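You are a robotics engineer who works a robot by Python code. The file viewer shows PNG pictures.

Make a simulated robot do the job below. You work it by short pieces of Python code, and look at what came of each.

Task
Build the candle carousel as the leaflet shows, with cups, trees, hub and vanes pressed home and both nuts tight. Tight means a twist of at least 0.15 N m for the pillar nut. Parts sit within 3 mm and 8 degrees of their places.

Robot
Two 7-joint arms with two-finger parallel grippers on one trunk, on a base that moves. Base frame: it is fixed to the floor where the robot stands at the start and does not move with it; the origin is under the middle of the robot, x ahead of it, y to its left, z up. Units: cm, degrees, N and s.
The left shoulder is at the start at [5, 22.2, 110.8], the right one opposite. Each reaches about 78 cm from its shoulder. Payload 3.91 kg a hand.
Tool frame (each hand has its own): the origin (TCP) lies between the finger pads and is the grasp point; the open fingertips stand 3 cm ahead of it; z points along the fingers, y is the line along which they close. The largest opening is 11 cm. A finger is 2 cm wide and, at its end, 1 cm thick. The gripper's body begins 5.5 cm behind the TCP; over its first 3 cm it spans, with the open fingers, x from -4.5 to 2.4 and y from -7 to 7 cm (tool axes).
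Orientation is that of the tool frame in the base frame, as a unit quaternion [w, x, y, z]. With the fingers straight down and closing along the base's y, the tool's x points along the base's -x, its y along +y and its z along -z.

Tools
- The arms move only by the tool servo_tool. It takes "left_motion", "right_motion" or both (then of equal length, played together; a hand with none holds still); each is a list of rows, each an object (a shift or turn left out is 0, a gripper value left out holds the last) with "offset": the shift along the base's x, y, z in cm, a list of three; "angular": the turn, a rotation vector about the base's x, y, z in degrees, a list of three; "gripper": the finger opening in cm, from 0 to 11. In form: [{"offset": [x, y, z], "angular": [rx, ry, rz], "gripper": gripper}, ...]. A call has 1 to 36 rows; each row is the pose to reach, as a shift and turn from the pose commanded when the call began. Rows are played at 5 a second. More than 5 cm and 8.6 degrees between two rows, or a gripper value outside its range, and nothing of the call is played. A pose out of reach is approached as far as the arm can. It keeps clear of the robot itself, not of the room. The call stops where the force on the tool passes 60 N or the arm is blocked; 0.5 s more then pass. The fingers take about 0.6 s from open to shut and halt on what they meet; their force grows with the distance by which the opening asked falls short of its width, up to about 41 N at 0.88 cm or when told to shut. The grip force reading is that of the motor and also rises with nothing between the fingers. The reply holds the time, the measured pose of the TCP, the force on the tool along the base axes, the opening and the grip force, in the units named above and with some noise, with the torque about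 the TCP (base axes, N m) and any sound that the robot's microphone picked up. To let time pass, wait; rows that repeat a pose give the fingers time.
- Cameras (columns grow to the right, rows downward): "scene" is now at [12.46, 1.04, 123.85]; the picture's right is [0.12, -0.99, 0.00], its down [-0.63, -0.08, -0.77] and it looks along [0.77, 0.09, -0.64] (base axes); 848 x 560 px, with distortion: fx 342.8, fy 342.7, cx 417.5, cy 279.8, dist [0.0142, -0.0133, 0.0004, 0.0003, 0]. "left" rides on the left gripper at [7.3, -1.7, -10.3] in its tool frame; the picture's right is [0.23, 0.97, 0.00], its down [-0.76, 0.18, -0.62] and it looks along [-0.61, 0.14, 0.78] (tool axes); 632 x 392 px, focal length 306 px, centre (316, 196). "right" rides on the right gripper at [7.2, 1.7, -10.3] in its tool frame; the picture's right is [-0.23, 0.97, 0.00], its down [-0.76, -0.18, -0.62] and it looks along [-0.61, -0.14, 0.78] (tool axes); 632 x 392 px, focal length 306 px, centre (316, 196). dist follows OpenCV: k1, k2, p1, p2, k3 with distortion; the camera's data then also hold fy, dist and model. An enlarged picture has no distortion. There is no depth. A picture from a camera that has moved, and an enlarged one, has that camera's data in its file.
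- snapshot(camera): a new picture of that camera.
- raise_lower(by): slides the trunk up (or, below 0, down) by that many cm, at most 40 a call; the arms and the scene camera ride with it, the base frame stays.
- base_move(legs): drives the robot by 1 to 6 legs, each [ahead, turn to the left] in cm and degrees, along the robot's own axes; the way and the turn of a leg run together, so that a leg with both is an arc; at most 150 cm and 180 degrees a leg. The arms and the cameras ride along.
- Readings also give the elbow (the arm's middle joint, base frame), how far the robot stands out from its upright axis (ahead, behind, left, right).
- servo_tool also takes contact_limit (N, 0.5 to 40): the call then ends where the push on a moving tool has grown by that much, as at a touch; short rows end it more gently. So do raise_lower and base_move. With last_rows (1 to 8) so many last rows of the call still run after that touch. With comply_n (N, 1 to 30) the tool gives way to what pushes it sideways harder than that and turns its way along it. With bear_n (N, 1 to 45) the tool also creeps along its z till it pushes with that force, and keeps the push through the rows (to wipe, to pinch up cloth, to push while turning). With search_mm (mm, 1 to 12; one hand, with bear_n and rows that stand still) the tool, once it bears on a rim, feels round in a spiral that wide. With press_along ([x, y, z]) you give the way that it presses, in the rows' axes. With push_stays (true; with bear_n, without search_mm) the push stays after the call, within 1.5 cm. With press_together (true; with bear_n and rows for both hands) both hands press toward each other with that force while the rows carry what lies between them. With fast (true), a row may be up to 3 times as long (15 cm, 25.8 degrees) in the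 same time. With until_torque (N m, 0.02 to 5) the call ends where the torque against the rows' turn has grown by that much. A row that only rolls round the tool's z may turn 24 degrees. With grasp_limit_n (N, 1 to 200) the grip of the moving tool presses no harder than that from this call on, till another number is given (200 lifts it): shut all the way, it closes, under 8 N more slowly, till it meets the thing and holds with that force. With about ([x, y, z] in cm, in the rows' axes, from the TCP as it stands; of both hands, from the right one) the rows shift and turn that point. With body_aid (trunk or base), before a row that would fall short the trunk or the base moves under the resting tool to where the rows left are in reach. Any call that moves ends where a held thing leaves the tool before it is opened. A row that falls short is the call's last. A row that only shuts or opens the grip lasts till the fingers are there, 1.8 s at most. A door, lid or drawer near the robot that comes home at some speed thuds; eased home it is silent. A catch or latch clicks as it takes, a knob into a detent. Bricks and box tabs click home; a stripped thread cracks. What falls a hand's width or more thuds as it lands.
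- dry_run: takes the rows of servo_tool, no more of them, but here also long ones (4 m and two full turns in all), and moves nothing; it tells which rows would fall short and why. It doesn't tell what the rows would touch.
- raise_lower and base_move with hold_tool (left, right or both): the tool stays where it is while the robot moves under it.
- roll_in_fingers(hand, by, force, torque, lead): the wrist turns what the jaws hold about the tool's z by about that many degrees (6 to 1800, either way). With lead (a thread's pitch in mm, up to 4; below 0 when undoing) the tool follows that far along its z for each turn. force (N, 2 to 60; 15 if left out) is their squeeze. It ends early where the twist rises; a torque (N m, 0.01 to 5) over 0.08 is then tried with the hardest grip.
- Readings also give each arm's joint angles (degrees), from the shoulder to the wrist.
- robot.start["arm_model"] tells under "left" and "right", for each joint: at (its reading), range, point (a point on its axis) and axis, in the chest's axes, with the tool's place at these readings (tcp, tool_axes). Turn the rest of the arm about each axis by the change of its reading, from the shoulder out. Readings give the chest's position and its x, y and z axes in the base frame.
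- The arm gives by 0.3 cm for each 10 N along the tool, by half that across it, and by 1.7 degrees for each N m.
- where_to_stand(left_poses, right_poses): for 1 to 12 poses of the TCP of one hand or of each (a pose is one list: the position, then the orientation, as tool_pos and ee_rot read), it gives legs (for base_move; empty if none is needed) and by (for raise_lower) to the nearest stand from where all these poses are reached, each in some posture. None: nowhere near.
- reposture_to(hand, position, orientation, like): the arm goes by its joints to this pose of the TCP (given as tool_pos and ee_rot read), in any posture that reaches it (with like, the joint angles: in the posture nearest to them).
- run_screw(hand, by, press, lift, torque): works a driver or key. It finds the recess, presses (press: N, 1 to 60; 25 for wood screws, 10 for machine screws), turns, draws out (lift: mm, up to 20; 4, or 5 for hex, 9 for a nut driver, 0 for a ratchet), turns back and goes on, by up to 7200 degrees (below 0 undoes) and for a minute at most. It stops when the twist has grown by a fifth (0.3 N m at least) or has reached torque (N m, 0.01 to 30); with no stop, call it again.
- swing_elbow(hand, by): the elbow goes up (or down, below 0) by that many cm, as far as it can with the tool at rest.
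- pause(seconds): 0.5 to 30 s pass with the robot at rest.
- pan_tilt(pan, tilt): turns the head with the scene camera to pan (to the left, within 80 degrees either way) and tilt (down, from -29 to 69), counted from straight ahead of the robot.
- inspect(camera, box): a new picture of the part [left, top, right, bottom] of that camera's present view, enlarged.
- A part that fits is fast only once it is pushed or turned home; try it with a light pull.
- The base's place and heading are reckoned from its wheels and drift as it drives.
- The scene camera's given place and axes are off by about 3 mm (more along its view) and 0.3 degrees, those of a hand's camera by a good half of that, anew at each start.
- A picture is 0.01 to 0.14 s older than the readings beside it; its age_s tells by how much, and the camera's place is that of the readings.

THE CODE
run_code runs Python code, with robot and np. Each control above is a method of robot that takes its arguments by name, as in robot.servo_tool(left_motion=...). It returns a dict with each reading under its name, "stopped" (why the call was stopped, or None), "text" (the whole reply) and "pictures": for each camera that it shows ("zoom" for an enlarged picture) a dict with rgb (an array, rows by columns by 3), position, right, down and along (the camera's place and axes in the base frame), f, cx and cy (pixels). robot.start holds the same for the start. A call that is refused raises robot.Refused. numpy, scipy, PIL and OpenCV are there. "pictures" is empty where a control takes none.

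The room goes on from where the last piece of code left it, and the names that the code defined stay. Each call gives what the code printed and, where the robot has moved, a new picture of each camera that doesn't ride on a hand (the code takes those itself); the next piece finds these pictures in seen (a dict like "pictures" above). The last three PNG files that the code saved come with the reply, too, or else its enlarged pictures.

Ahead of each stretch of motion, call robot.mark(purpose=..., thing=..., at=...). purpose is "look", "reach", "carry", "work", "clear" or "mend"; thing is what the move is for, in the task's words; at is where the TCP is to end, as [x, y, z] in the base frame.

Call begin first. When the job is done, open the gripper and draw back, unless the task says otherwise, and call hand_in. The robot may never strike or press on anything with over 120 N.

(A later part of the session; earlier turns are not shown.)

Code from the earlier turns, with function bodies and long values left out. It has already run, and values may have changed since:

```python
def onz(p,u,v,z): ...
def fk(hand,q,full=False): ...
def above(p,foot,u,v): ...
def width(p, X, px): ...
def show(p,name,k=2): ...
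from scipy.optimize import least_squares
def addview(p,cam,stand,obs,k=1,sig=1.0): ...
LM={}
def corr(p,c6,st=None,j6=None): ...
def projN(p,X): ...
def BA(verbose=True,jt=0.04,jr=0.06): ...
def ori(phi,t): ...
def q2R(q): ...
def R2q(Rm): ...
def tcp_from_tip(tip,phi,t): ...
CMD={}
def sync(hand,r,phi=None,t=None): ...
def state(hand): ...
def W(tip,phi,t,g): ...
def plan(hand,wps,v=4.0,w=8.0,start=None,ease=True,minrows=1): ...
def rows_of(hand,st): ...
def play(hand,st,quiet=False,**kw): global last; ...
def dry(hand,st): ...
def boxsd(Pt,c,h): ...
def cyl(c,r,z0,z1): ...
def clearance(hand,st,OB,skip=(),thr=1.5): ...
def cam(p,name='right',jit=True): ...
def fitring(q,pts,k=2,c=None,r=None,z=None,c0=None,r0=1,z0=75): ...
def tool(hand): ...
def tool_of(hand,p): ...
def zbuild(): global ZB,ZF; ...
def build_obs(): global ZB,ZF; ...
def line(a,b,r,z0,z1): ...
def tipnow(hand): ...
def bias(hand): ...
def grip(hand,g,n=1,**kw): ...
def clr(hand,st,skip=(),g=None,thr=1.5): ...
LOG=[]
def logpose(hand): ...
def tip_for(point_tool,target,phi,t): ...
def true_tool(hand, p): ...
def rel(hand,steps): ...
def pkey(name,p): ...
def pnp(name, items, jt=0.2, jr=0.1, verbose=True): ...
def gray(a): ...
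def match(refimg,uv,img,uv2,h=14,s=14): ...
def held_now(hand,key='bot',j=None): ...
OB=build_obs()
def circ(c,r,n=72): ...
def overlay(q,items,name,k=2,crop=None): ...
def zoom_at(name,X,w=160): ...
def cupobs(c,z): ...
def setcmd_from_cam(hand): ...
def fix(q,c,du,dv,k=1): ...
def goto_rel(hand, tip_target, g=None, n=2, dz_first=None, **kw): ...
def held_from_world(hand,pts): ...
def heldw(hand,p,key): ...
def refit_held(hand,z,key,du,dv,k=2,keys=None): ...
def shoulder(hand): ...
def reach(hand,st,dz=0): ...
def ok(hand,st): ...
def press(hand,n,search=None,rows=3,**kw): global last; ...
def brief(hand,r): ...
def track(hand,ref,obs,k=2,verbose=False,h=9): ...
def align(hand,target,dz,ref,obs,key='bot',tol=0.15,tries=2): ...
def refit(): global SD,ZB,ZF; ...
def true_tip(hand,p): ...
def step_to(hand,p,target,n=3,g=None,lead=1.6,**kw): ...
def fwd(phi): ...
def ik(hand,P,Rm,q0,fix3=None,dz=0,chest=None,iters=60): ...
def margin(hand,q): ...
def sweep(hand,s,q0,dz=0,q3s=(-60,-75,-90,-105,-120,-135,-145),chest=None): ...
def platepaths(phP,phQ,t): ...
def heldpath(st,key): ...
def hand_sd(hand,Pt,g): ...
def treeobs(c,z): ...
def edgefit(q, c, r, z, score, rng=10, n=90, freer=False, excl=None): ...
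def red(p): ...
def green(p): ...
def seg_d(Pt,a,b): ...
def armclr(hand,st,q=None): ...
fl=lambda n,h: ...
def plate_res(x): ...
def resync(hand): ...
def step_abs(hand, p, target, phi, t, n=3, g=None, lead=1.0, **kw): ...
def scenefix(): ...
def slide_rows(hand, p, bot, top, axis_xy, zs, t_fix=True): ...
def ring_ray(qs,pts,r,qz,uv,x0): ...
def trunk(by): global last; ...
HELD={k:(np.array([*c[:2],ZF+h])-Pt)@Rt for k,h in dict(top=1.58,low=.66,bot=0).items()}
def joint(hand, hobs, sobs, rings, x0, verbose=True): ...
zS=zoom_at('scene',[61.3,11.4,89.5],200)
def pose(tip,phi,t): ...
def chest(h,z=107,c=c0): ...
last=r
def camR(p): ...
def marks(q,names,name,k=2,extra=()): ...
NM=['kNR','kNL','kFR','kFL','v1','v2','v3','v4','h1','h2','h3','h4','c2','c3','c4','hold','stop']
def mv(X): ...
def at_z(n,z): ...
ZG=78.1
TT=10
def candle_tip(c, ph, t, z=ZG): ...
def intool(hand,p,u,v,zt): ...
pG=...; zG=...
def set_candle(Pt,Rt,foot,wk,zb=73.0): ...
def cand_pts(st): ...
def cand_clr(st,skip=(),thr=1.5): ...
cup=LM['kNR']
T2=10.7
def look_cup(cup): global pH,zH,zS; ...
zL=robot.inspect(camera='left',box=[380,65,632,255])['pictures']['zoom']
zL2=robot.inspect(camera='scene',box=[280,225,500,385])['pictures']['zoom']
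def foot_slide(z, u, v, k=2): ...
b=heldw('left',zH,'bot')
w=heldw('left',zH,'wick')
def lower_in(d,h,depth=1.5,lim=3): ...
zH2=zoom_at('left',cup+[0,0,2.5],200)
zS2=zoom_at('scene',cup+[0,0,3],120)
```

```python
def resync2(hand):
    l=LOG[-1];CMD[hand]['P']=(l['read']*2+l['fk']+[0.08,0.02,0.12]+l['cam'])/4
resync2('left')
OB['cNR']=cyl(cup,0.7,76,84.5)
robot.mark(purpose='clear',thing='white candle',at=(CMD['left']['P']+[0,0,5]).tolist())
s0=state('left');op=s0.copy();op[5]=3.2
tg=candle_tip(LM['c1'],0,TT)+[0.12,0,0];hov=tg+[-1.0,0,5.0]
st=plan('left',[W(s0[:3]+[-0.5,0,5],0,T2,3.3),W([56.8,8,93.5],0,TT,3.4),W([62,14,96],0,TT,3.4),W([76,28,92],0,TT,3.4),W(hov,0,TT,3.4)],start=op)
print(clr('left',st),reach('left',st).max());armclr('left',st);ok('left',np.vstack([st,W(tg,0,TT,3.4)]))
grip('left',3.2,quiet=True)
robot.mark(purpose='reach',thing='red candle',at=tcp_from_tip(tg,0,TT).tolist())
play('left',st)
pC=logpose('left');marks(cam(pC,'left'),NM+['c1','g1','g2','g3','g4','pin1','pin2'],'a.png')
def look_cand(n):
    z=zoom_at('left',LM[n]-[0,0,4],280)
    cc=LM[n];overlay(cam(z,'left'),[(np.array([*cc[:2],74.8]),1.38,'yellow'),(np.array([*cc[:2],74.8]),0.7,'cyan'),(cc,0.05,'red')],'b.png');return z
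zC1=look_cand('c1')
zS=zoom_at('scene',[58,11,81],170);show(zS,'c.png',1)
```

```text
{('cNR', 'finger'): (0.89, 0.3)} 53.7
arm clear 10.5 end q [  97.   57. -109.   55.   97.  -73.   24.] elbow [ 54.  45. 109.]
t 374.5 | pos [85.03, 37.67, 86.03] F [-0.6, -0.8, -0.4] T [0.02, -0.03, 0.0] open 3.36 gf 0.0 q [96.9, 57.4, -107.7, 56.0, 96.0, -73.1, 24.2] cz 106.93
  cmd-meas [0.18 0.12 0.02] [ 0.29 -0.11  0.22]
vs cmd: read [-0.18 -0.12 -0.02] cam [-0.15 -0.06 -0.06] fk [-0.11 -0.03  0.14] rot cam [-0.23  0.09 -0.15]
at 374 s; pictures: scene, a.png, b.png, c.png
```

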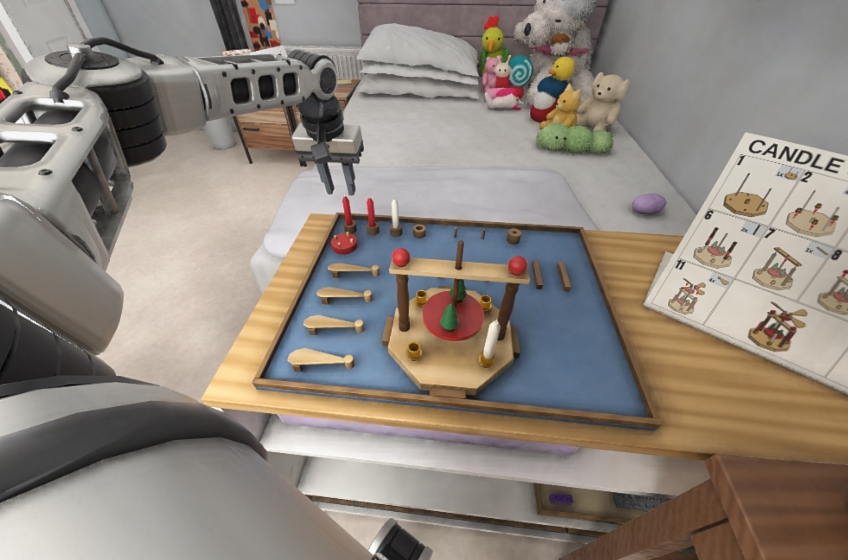

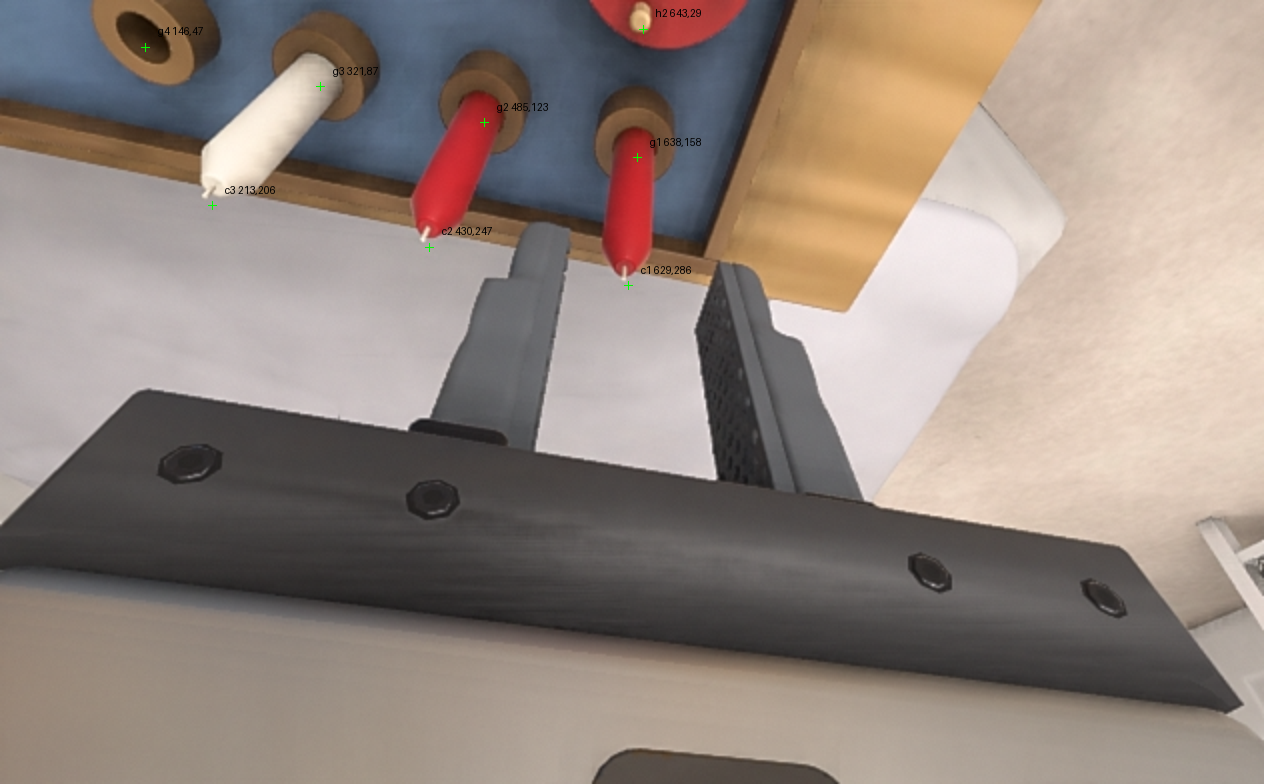

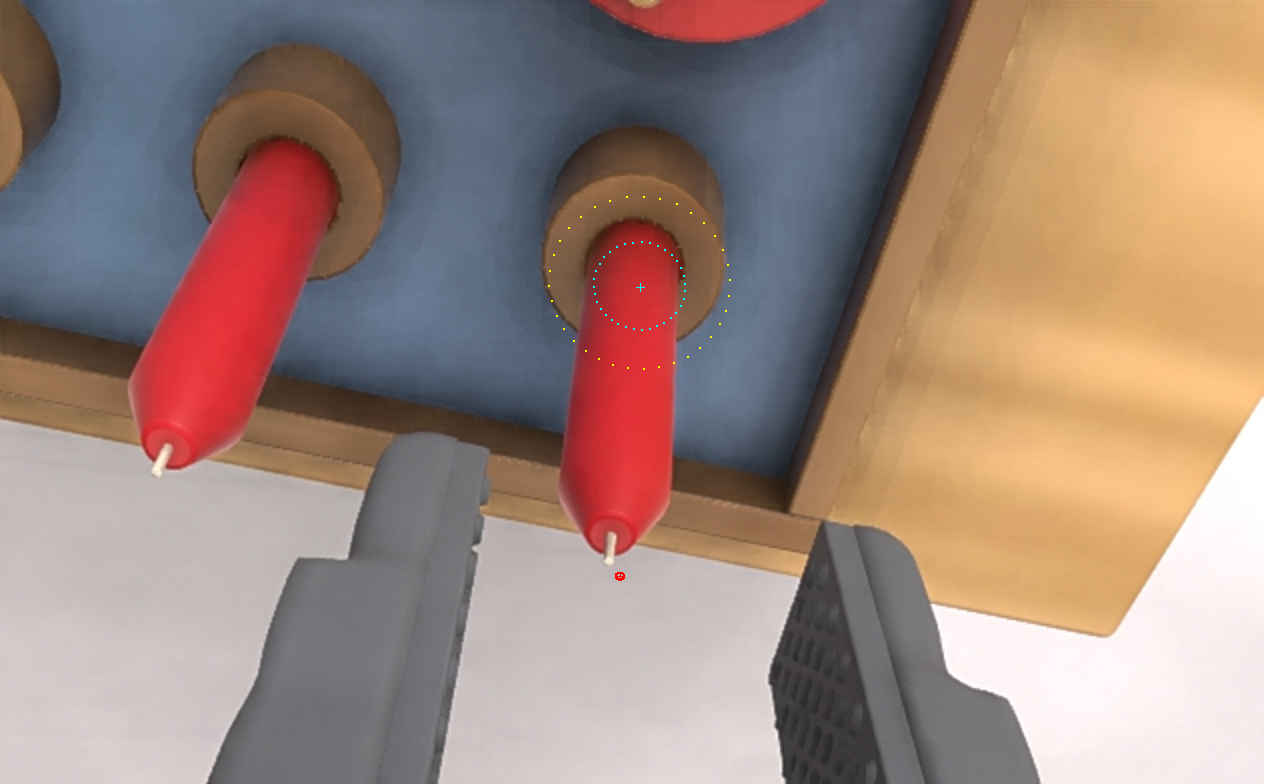

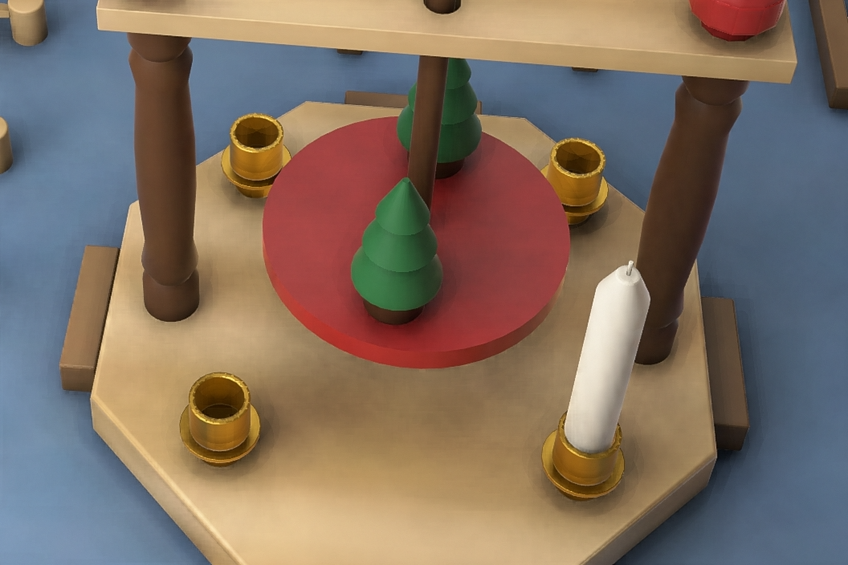

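```python
pnp('left',[(pC,dict(c3=(205,197),c2=(423,240),c1=(624,279),g4=(143,38),h2=(641,21)),2),(zC1,dict(g1=(634,265),c1=(609,561),c2=(158,472)),2)])
c=onz(cam(zC1,'left'),609/2,561/2,81.85);g=onz(cam(zC1,'left'),634/2,265/2,74.8);print(c-LM['c1'],g-LM['g1'])
LM['g1']=g;LM['c1']=c
tg=candle_tip((c+g)/2,0,TT)+[0.12,0,0]
step_abs('left',zC1,tg,0,TT,n=3,g=3.0,lead=1.2,contact_limit=5)
def after_grip(n):
    global pG,zG
    pG=logpose('left');marks(cam(pG,'left'),['c1','c2','c3','g1','g2','g3','g4','pin1','pin2','h1','h2','h3','h4','v4','hold'],'a.png');zG=look_cand(n)
if not last['stopped']:
    grip('left',0,grasp_limit_n=15);after_grip('c1')
```

```text
pnp left [ 0.08  0.21  0.03 -0.14 -0.25 -0.01] rms px 0.98 n 8 max 3.5
[-0.03 -0.02  0.05] [-0.11 -0.03  0.  ]
t 376.9 | pos [86.04, 37.58, 81.08] F [-0.4, -0.6, 0.2] T [-0.02, -0.02, -0.02] open 2.95 gf 0.0 q [88.9, 53.3, -106.9, 48.8, 98.0, -66.9, 21.3] cz 107.14
  cmd-meas [ 0.13  0.06 -0.02] [ 0.29 -0.11  0.22]
t 378.8 | pos [86.03, 37.63, 81.09] F [-0.4, 0.2, 0.0] T [0.03, -0.04, -0.03] open 1.32 gf 12.5 q [88.9, 53.4, -106.9, 48.8, 98.0, -66.9, 21.2] cz 107.14
  cmd-meas [ 0.14  0.01 -0.03] [ 0.29 -0.11  0.22]
vs cmd: read [-0.14 -0.01  0.03] cam [-0.03  0.07 -0.01] fk [-0.16  0.07 -0.04] rot cam [-0.26  0.11 -0.26]
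at 379 s; pictures: scene, a.png, b.png
```

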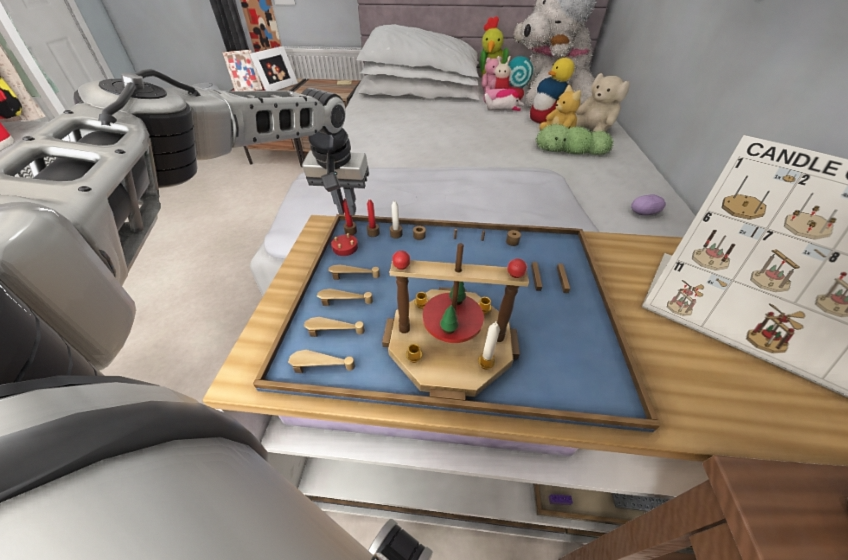

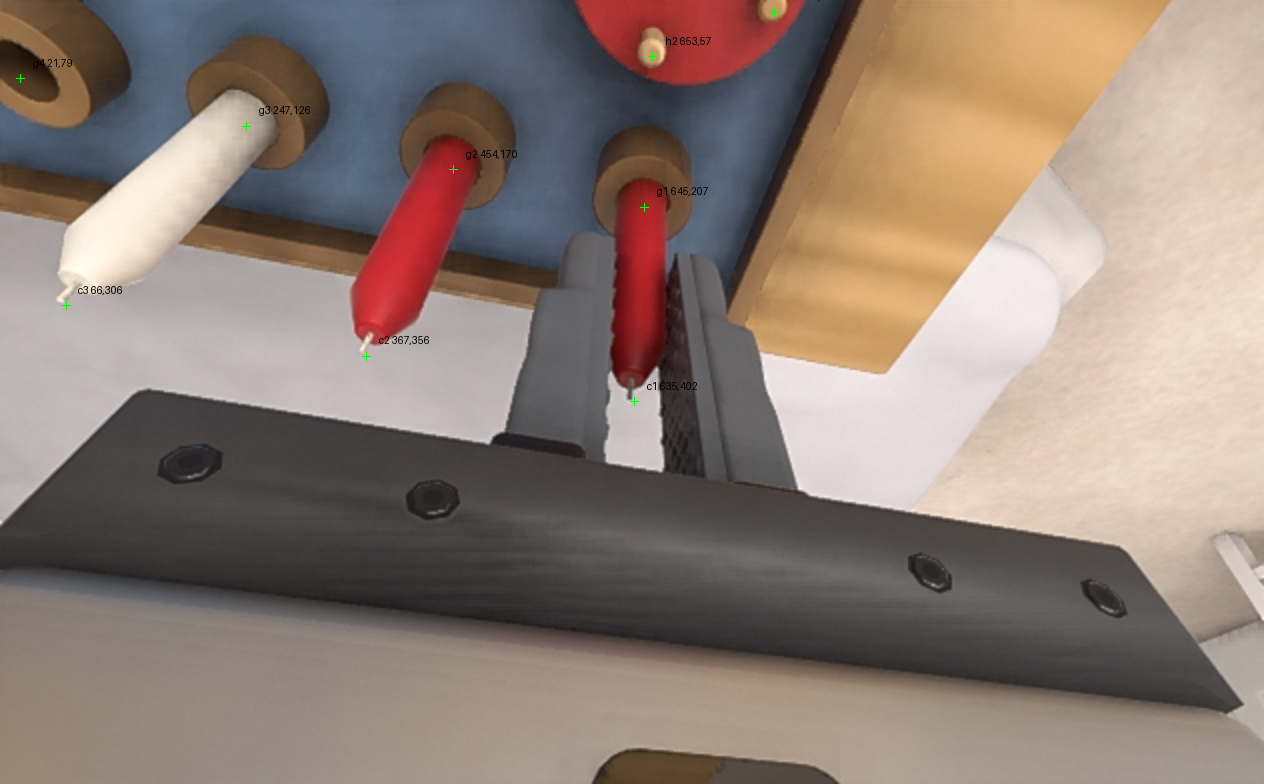

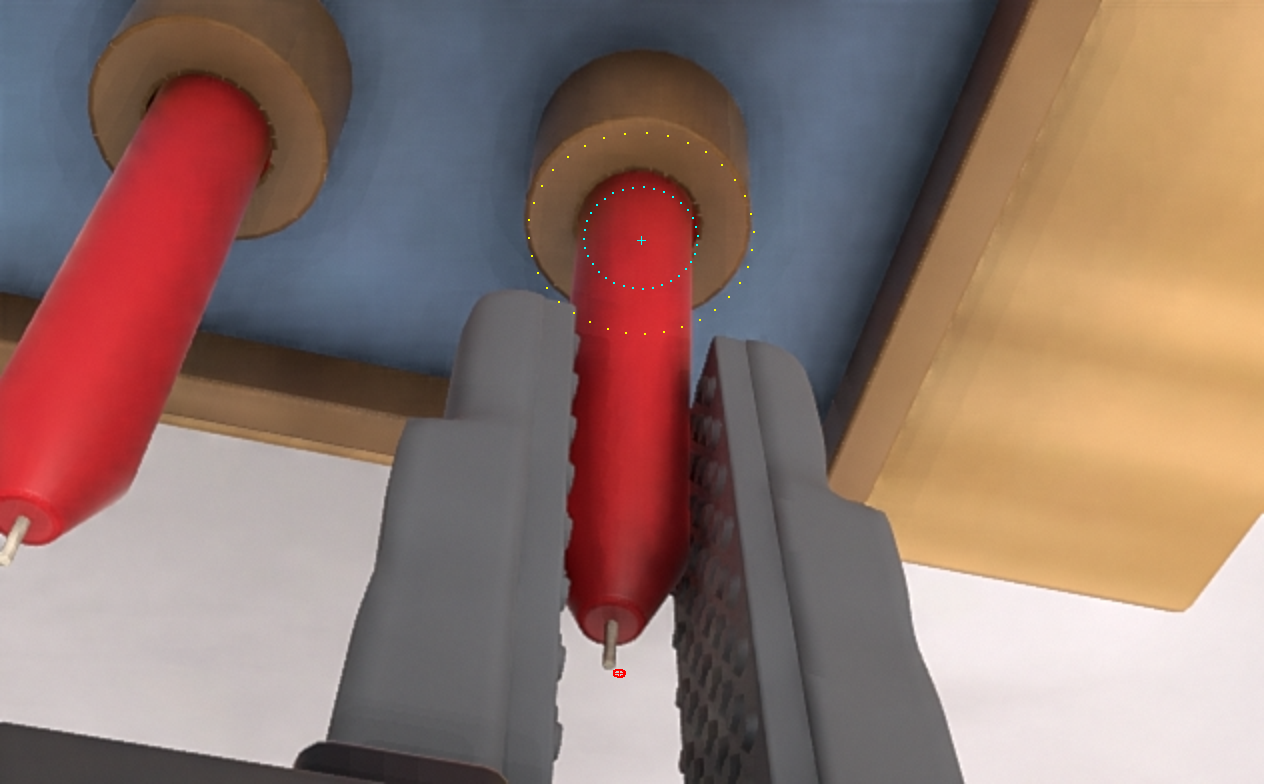

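```python
pnp('left',[(pG,dict(c3=(60,299),c2=(363,350),h2=(652,51),h1=(772,8),g4=(19,70)),2),(zG,dict(g1=(638,225),c2=(4,560)),2)])
q=cam(zG,'left');Pt,Rt=true_tool('left',zG)
wk=onz(q,609/2,665/2,81.85);g=onz(q,638/2,225/2,74.8);print(wk-LM['c1'],g-LM['g1'],Pt+3*Rt[:,2])
set_candle(Pt,Rt,g,wk,zb=73.24);OB.pop('c1')
def t_upright(): 
    a=HELD['wick']-HELD['bot'];return float(np.degrees(np.arctan2(-a[0],-a[2])))
print('t upright',t_upright())
cup=LM['kNL'];T2=float(np.clip(t_upright(),8,12))
tipT=tip_for(HELD['bot'],cup+[0,0,1.3],0,T2)
lift=rel('left',[[0,0,1.0],[0,0,3.0]])
st=np.vstack([lift,plan('left',[W([84.5,36.8,84],0,TT,0),W([68,29.5,87.5],0,TT,0),W([57.3,23.5,87],0,T2,0),W(tipT+[-0.3,1.2,2],0,T2,0),W(tipT,0,T2,0)],start=lift[-1])])
print(clr('left',st,g=1.4),cand_clr(st),reach('left',st).min());armclr('left',st);ok('left',np.vstack([st,st[-1]-[0,0,3,0,0,0]]))
robot.mark(purpose='carry',thing='red candle',at=tcp_from_tip(tipT-[0,0,2.5],0,T2).tolist())
play('left',st)
look_cup(cup)
zL=robot.inspect(camera='left',box=[380,20,632,210])['pictures']['zoom'];marks(cam(zL,'left'),NM+['tN'],'a.png')
```

```text
pnp left [ 0.06  0.1   0.02 -0.14 -0.09  0.1 ] rms px 0.54 n 7 max 1.15
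[ 0.02 -0.02  0.  ] [-0.01 -0.01  0.  ] [86.72 37.83 78.12]
{'bot': array([1.28, 0.03, 7.73]), 'wick': array([-0.34, -0.05, -0.73]), 'top': array([-0.03, -0.03,  0.9 ])} lean deg [ 0.88 -0.01]
t upright 10.818241824026286
{} {'c1hold': (-0.53, 0.0), 'cupBL': (0.51, 13.0)} 24.7
arm clear 10.8 end q [ 104.   56. -110.  135.   79.  -81.  106.] elbow [ 54.  44. 111.]
t 381.9 | pos [55.19, 16.55, 86.32] F [0.0, 0.0, -0.1] T [0.02, -0.01, -0.04] open 1.32 gf 12.7 q [105.0, 56.0, -110.5, 135.2, 79.8, -81.2, 105.5] cz 106.67
  cmd-meas [ 0.11 -0.07  0.17] [-0.03 -0.14  0.31]
vs cmd: read [-0.11  0.07 -0.17] cam [-0.04  0.11 -0.13] fk [-0.13  0.08 -0.2 ] rot cam [ 0.02  0.11 -0.17]
at 382 s; pictures: scene, b.png, c.png, a.png
```

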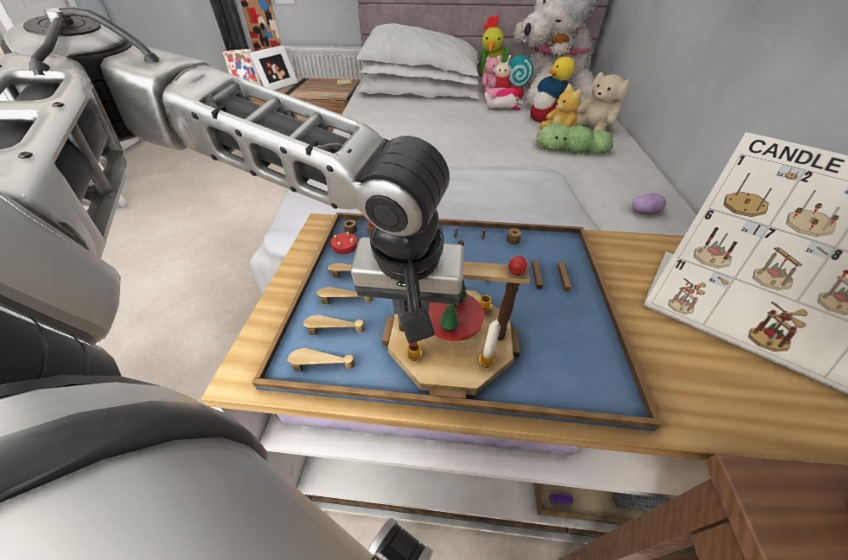

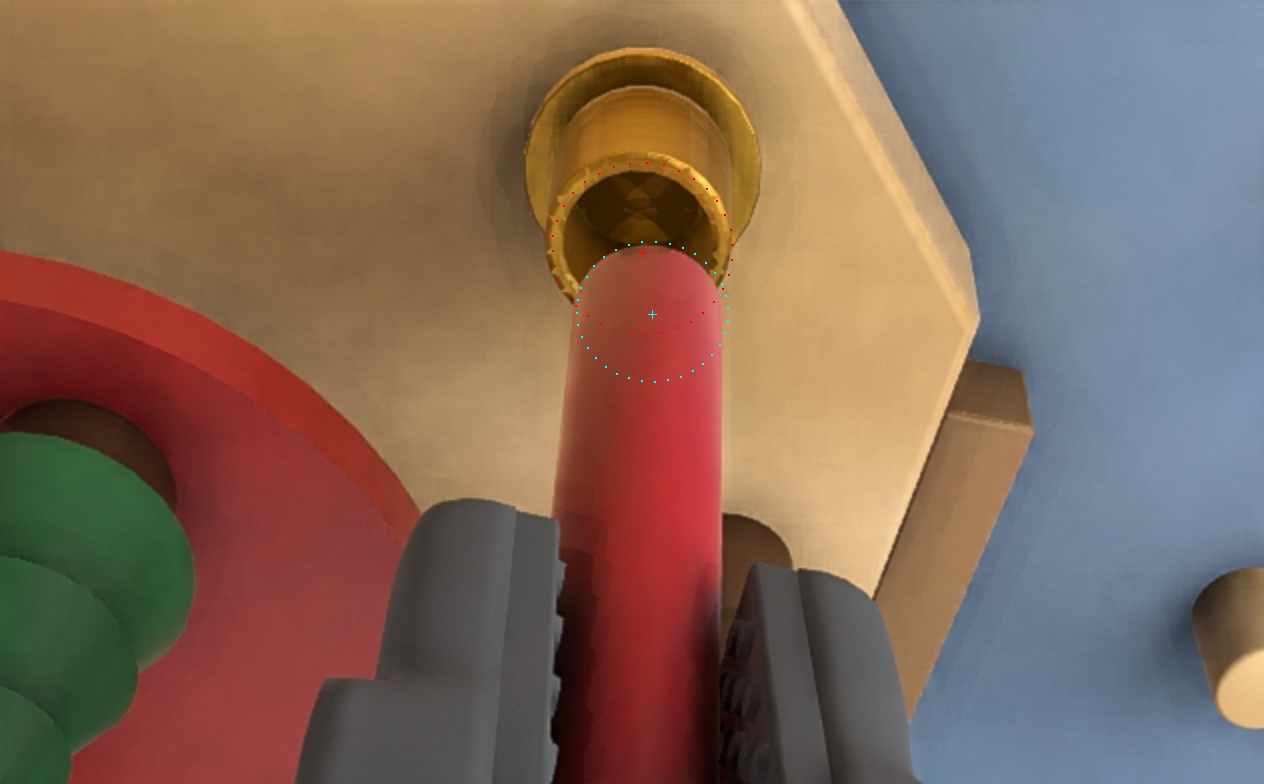

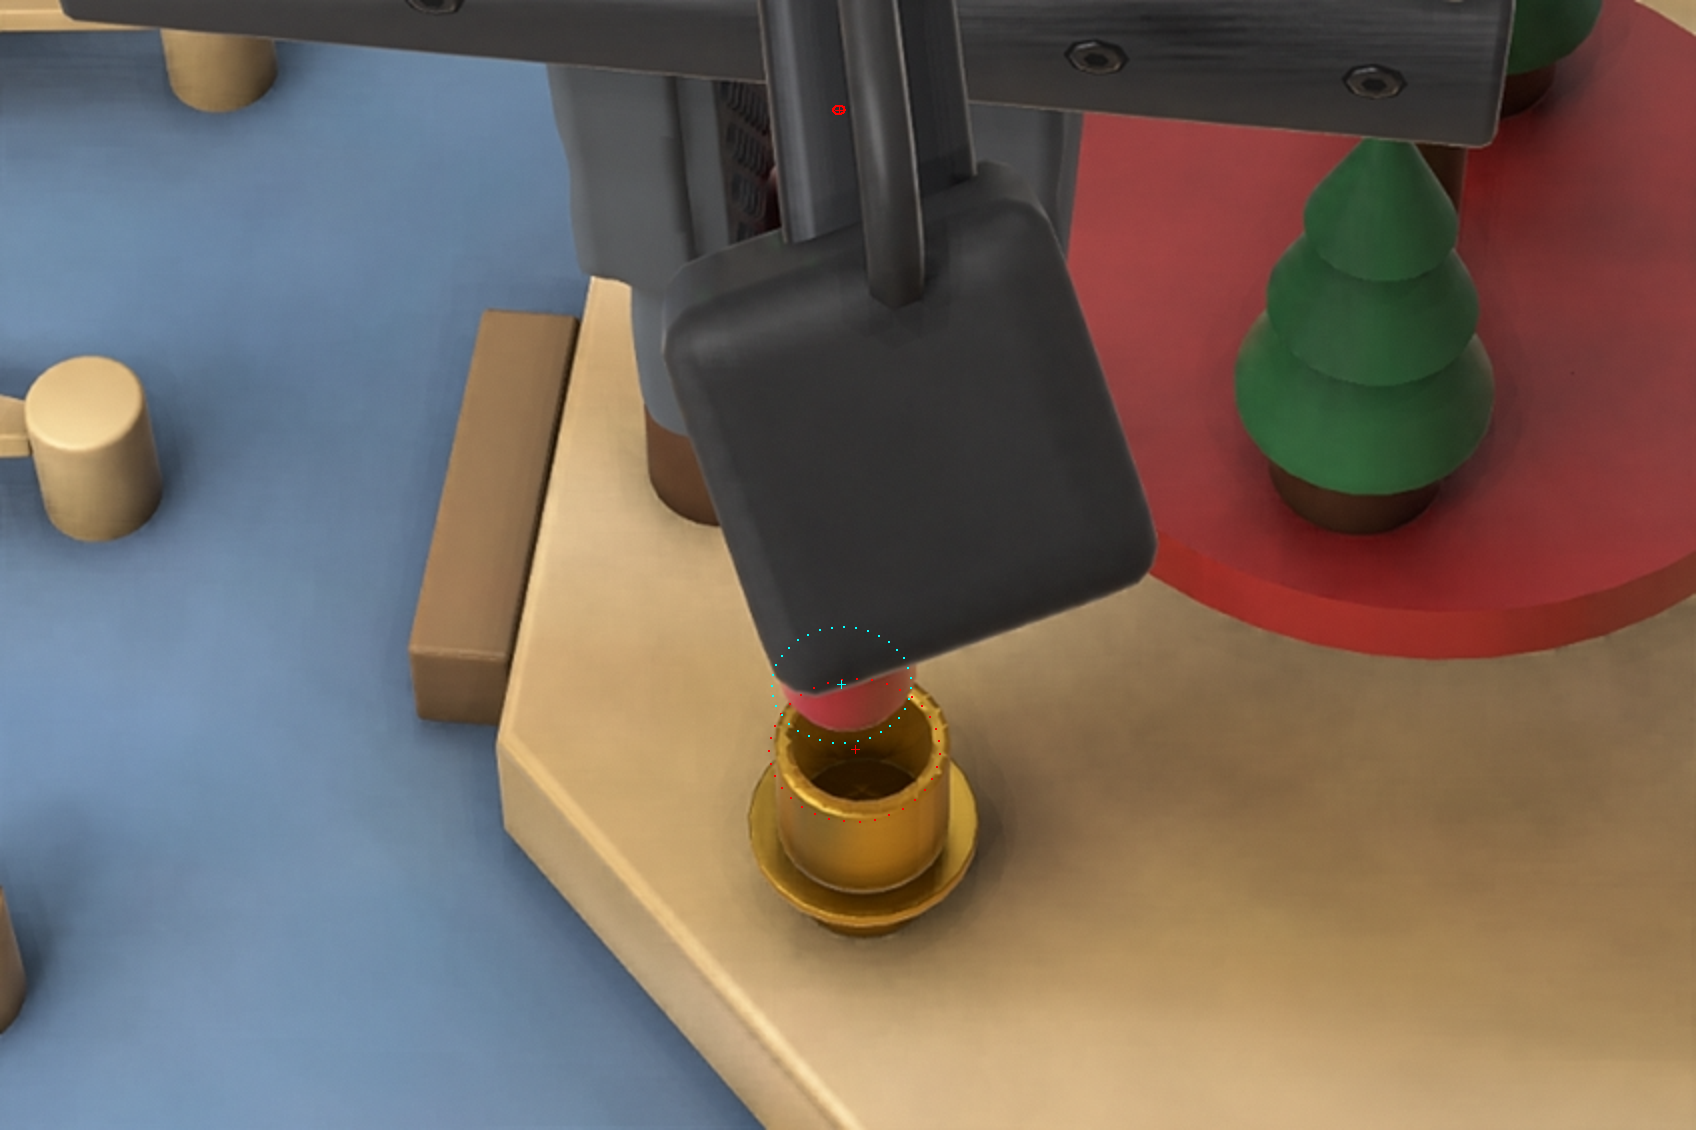

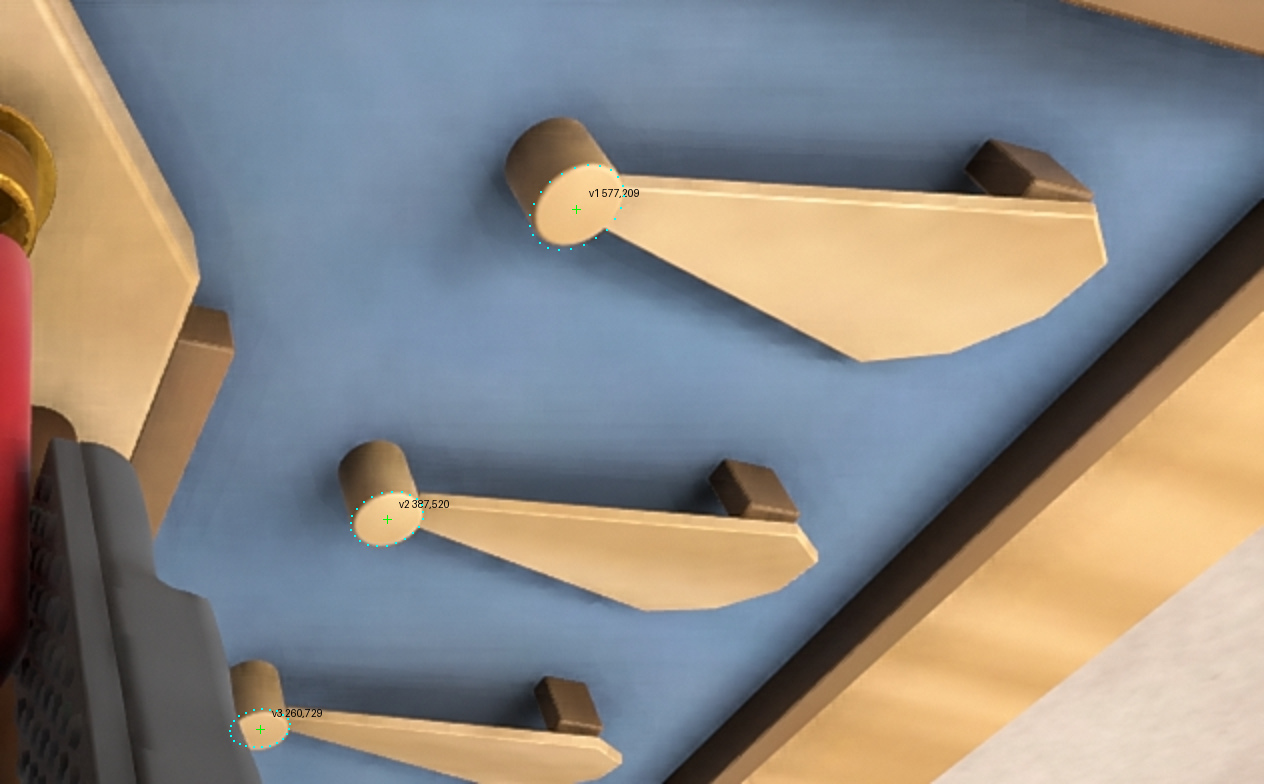

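```python
pnp('left',[(zL,dict(v1=(579,205),v2=(388,519),v3=(260,730)),2),(zH,dict(kNL=(639,242)),2)],jt=0.15)
refit_held('left',zH,'bot',-3,3,keys=['bot'])
b=heldw('left',zH,'bot');c=onz(cam(zH,'left'),639/2,242/2,cup[2]);print('foot-cup',b-c,c-cup)
d=b-c
p=lower_in(-d[:2],d[2])
zH2=zoom_at('left',cup+[0,0,2.5],200);show(zH2,'b.png',2)
```

```text
pnp left [ 0.15  0.09 -0.09 -0.08  0.07  0.07] rms px 0.22 n 4 max 0.38
held shift [-0.04 -0.02  0.01]
foot-cup [0.12 0.18 1.07] [-0.01 -0.    0.  ]
t 383.3 | pos [55.12, 16.31, 85.37] F [-0.7, 1.4, 0.0] T [0.06, 0.0, 0.04] open 1.32 gf 12.3 q [103.3, 55.3, -111.0, 135.0, 77.9, -80.4, 106.4] cz 106.67
  >> ["stopped in row 4 (left hand): the force on the tool changed by as much as was asked; the commanded pose now lies on the row's line, as far along as the tool got"]
vs cmd: read [0. 0. 0.] cam [0.08 0.05 0.01] fk [-0.08  0.02 -0.06] rot cam [0.06 0.06 0.15]
went down 1.1498961613058167 foot [-0.1  -0.15  0.19]
at 383 s; pictures: scene, b.png
```

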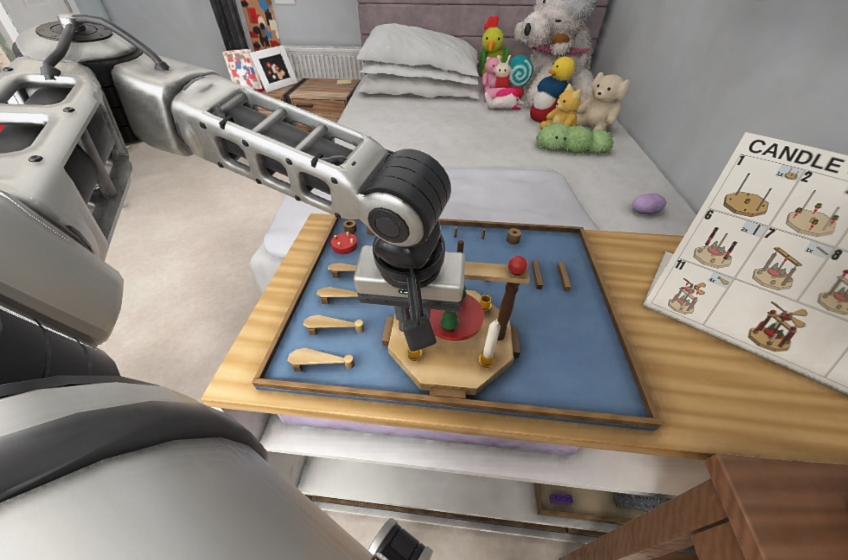

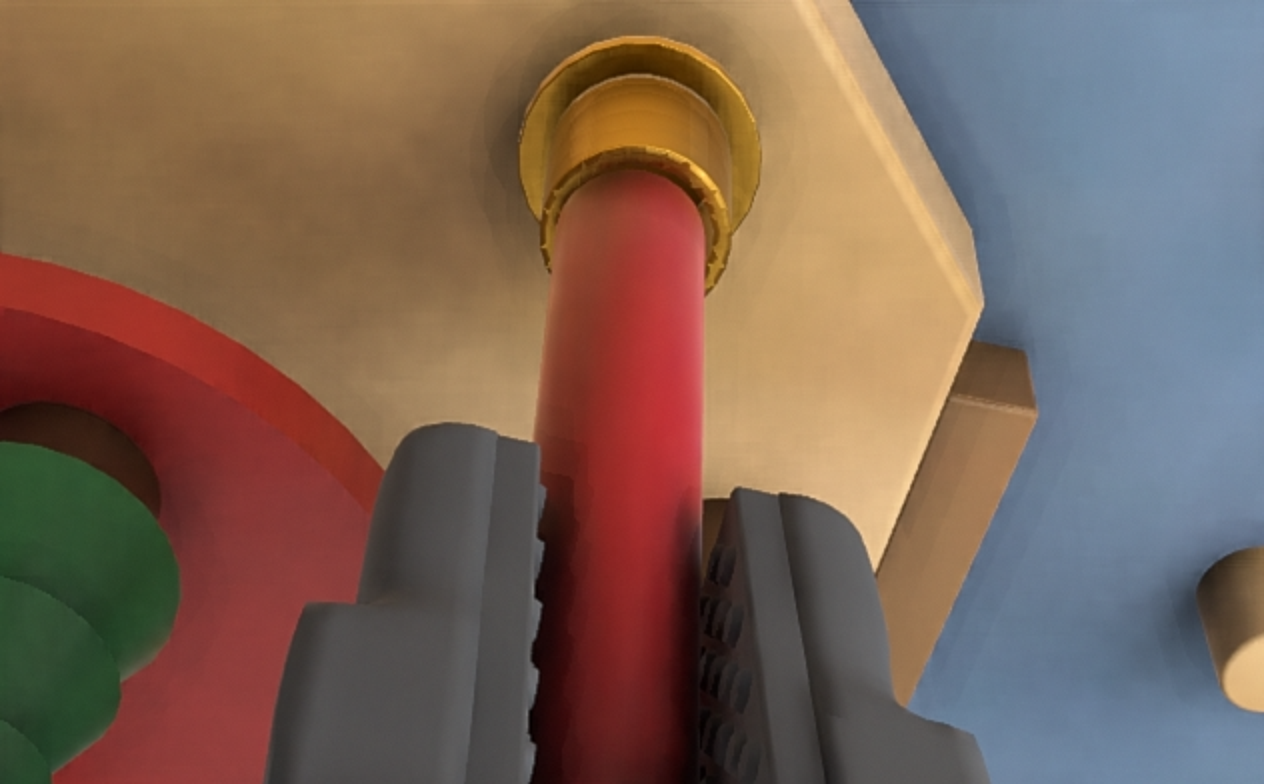

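```python
resync2('left')
st=rel('left',[[-0.02,0.09,0.0],[-0.02,0.09,-0.35],[-0.02,0.09,-0.8],[-0.02,0.09,-1.2],[-0.02,0.09,-1.55]])
play('left',st,contact_limit=4)
p=logpose('left');print(heldw('left',p,'bot')-cup)
zH2=zoom_at('left',cup+[0,0,2.5],200);show(zH2,'b.png',2)
```

```text
t 385.0 | pos [55.03, 16.48, 84.24] F [0.1, 0.0, 0.0] T [0.01, -0.02, 0.03] open 1.32 gf 12.0 q [101.4, 55.2, -111.9, 134.7, 75.4, -79.4, 106.9] cz 106.66
  >> ["stopped in row 5 (left hand): the force on the tool changed by as much as was asked; the commanded pose now lies on the row's line, as far along as the tool got"]
vs cmd: read [0. 0. 0.] cam [ 0.14 -0.05 -0.  ] fk [ 0.02 -0.08 -0.16] rot cam [-0.03 -0.02  0.01]
[-0.11 -0.09 -0.95]
at 385 s; pictures: scene, b.png
```

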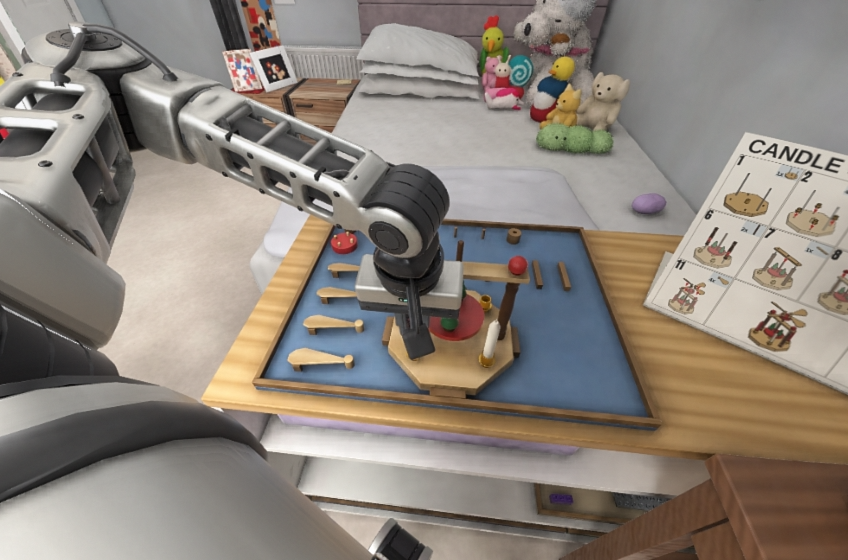

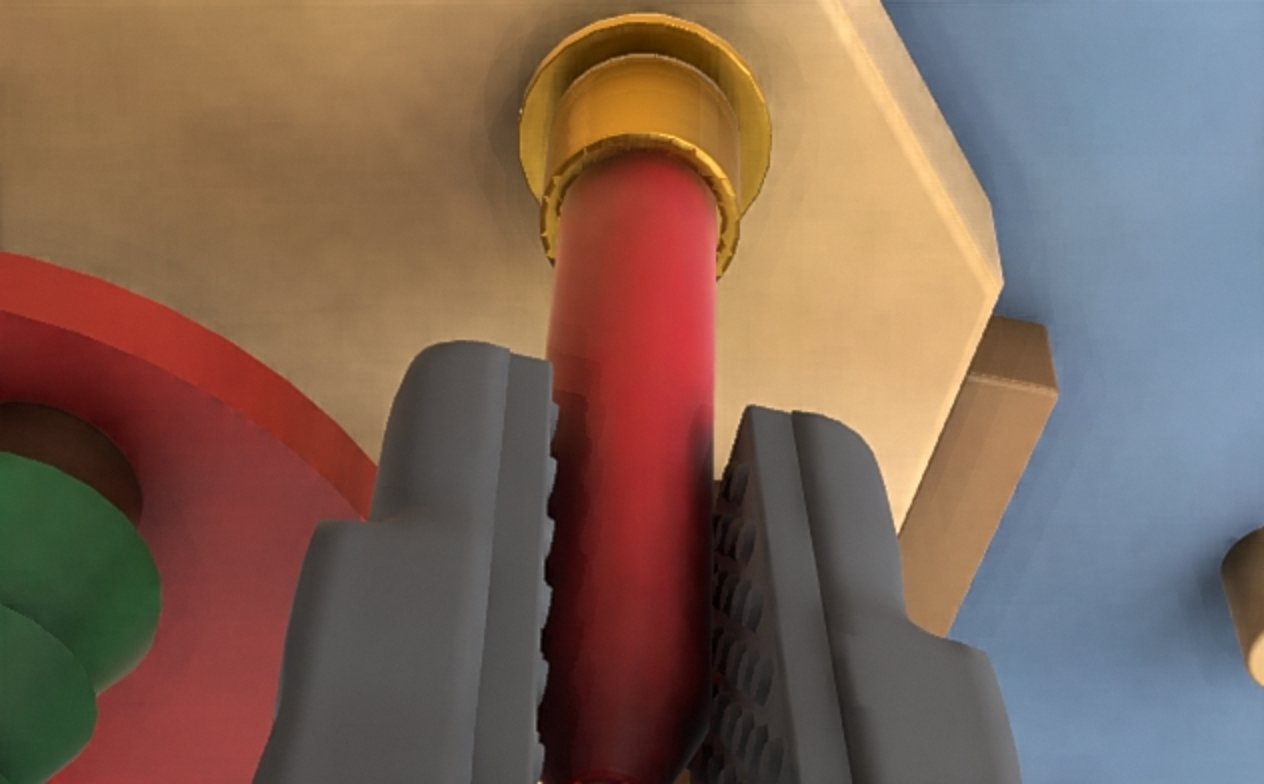

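```python
resync2('left');OB['cNL']=cyl(cup,0.7,76,84.5)
TF=-6.0;ZG2=78.45
s0=state('left');op=s0.copy();op[5]=3.2
tg=candle_tip(LM['c3'],-180,TF,ZG2);hov=tg+[-0.6,0,4.8]
st=plan('left',[W(s0[:3]+[-0.3,0.2,5],0,T2,3.3),W([57,23.5,88.5],-25,7,3.4),W([70,27,89.5],-100,0,3.4),W([82,27.4,87],-165,-5,3.4),W(hov,-180,TF,3.4)],start=op)
print(len(st),clr('left',st),reach('left',st).round(0));q=armclr('left',st);dry('left',np.vstack([st,W(tg,-180,TF,3.4)]))
for k in ('kFL','kFR'):
    tp=candle_tip(LM[k],-180,TF,ZG2+76.15-73.24);print(k,clr('left',np.array([W(tp+[0,0,3],-180,TF,3.2),W(tp,-180,TF,3.2)]),thr=2))
```

```text
25 {('cNL', 'finger'): (0.63, 0.3)} [26. 25. 25. 26. 26. 28. 29. 31. 32. 34. 36. 38. 39. 41. 42. 44. 45. 46.
 47. 48. 49. 50. 52. 55. 56.]
arm clear 11.1 end q [  94.   41. -104.   45.   97.  -79. -151.] elbow [ 58.  37. 108.]
every row is in reach
kFL {('nutL', 'body'): (-0.71, 1.0), ('rodL', 'body'): (-0.02, 1.0), ('top', 'body'): (0.66, 1.0), ('spin', 'body'): (1.11, 1.0), ('pilL', 'body'): (1.53, 1.0), ('spin', 'wrist'): (1.95, 1.0), ('plate', 'finger'): (1.99, 1.0)}
kFR {('nutR', 'body'): (-0.61, 1.0), ('rodR', 'body'): (-0.03, 1.0), ('top', 'body'): (0.66, 1.0), ('spin', 'body'): (1.23, 1.0), ('tree1', 'finger'): (1.28, 1.0), ('pilR', 'body'): (1.52, 1.0), ('spin', 'wrist'): (1.99, 1.0)}
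at 385 s; pictures: scene
```

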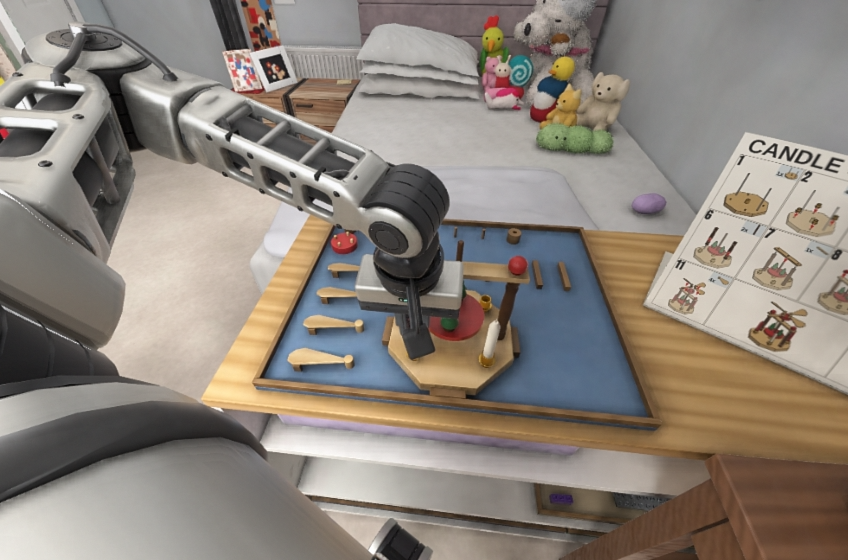

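```python
PF=-55;TF=13
for k in ('kFL','kFR'):
    tp=candle_tip(LM[k],-180,TF,ZG+76.15-73.24);S_=np.array([W(tp+[0,0,3],-180,TF,3.2),W(tp,-180,TF,3.2)]);print(k,clr('left',S_,thr=2),reach('left',S_))
tg=candle_tip(LM['c3'],PF,TF);hov=tg+fwd(PF)*1.0+[0,0,5.0]
st=plan('left',[W(s0[:3]+[-0.5,0.1,5],0,T2,3.3),W([57,23.8,88.5],-8,11,3.4),W([70,27.5,89.5],-30,12,3.4),W([81,28,87],-49,TF,3.4),W(hov,PF,TF,3.4)],start=op)
full=np.vstack([st,W(tg,PF,TF,3.4)])
print(len(st),clr('left',full,skip=('c3',)),reach('left',full).round(0));q=armclr('left',full);ok('left',full)
robot.mark(purpose='clear',thing='red candle',at=(CMD['left']['P']+[0,0,5]).tolist())
grip('left',3.2,quiet=True)
robot.mark(purpose='reach',thing='white candle',at=tcp_from_tip(tg,PF,TF).tolist())
play('left',st)
CN=['c2','c3','g1','g2','g3','g4','pin1','pin2','h1','h2','h3','h4','v4','hold']
pC=logpose('left');marks(cam(pC,'left'),CN,'a.png');zC=look_cand('c3')
zS=zoom_at('scene',[58,11,81],170);show(zS,'c.png',1)
```

```text
kFL {('nutL', 'body'): (1.44, 1.0), ('plate', 'finger'): (1.91, 1.0)} [43.2 43.4]
kFR {('tree1', 'finger'): (1.1, 1.0), ('nutR', 'body'): (1.46, 1.0), ('plate', 'finger'): (1.94, 1.0)} [47.9 48.1]
13 {('cNL', 'finger'): (0.68, 0.3), ('top', 'finger'): (1.4, 3.3)} [26. 25. 24. 25. 28. 32. 35. 39. 43. 47. 50. 54. 55. 56.]
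arm clear 11.1 end q [  88.   44. -105.   43.  108.  -67.  -33.] elbow [ 57.  39. 105.]
t 388.7 | pos [86.27, 28.42, 86.02] F [-0.5, 0.7, 0.3] T [-0.01, -0.01, 0.0] open 3.37 gf 0.0 q [94.9, 48.3, -106.1, 50.0, 107.1, -71.0, -29.6] cz 106.61
  cmd-meas [0.21 0.11 0.  ] [ 0.19  0.09 -0.16]
vs cmd: read [-0.21 -0.11 -0.  ] cam [-0.02 -0.03 -0.05] fk [-0.01  0.01  0.02] rot cam [-0.21 -0.27  0.2 ]
at 389 s; pictures: scene, a.png, b.png, c.png
```

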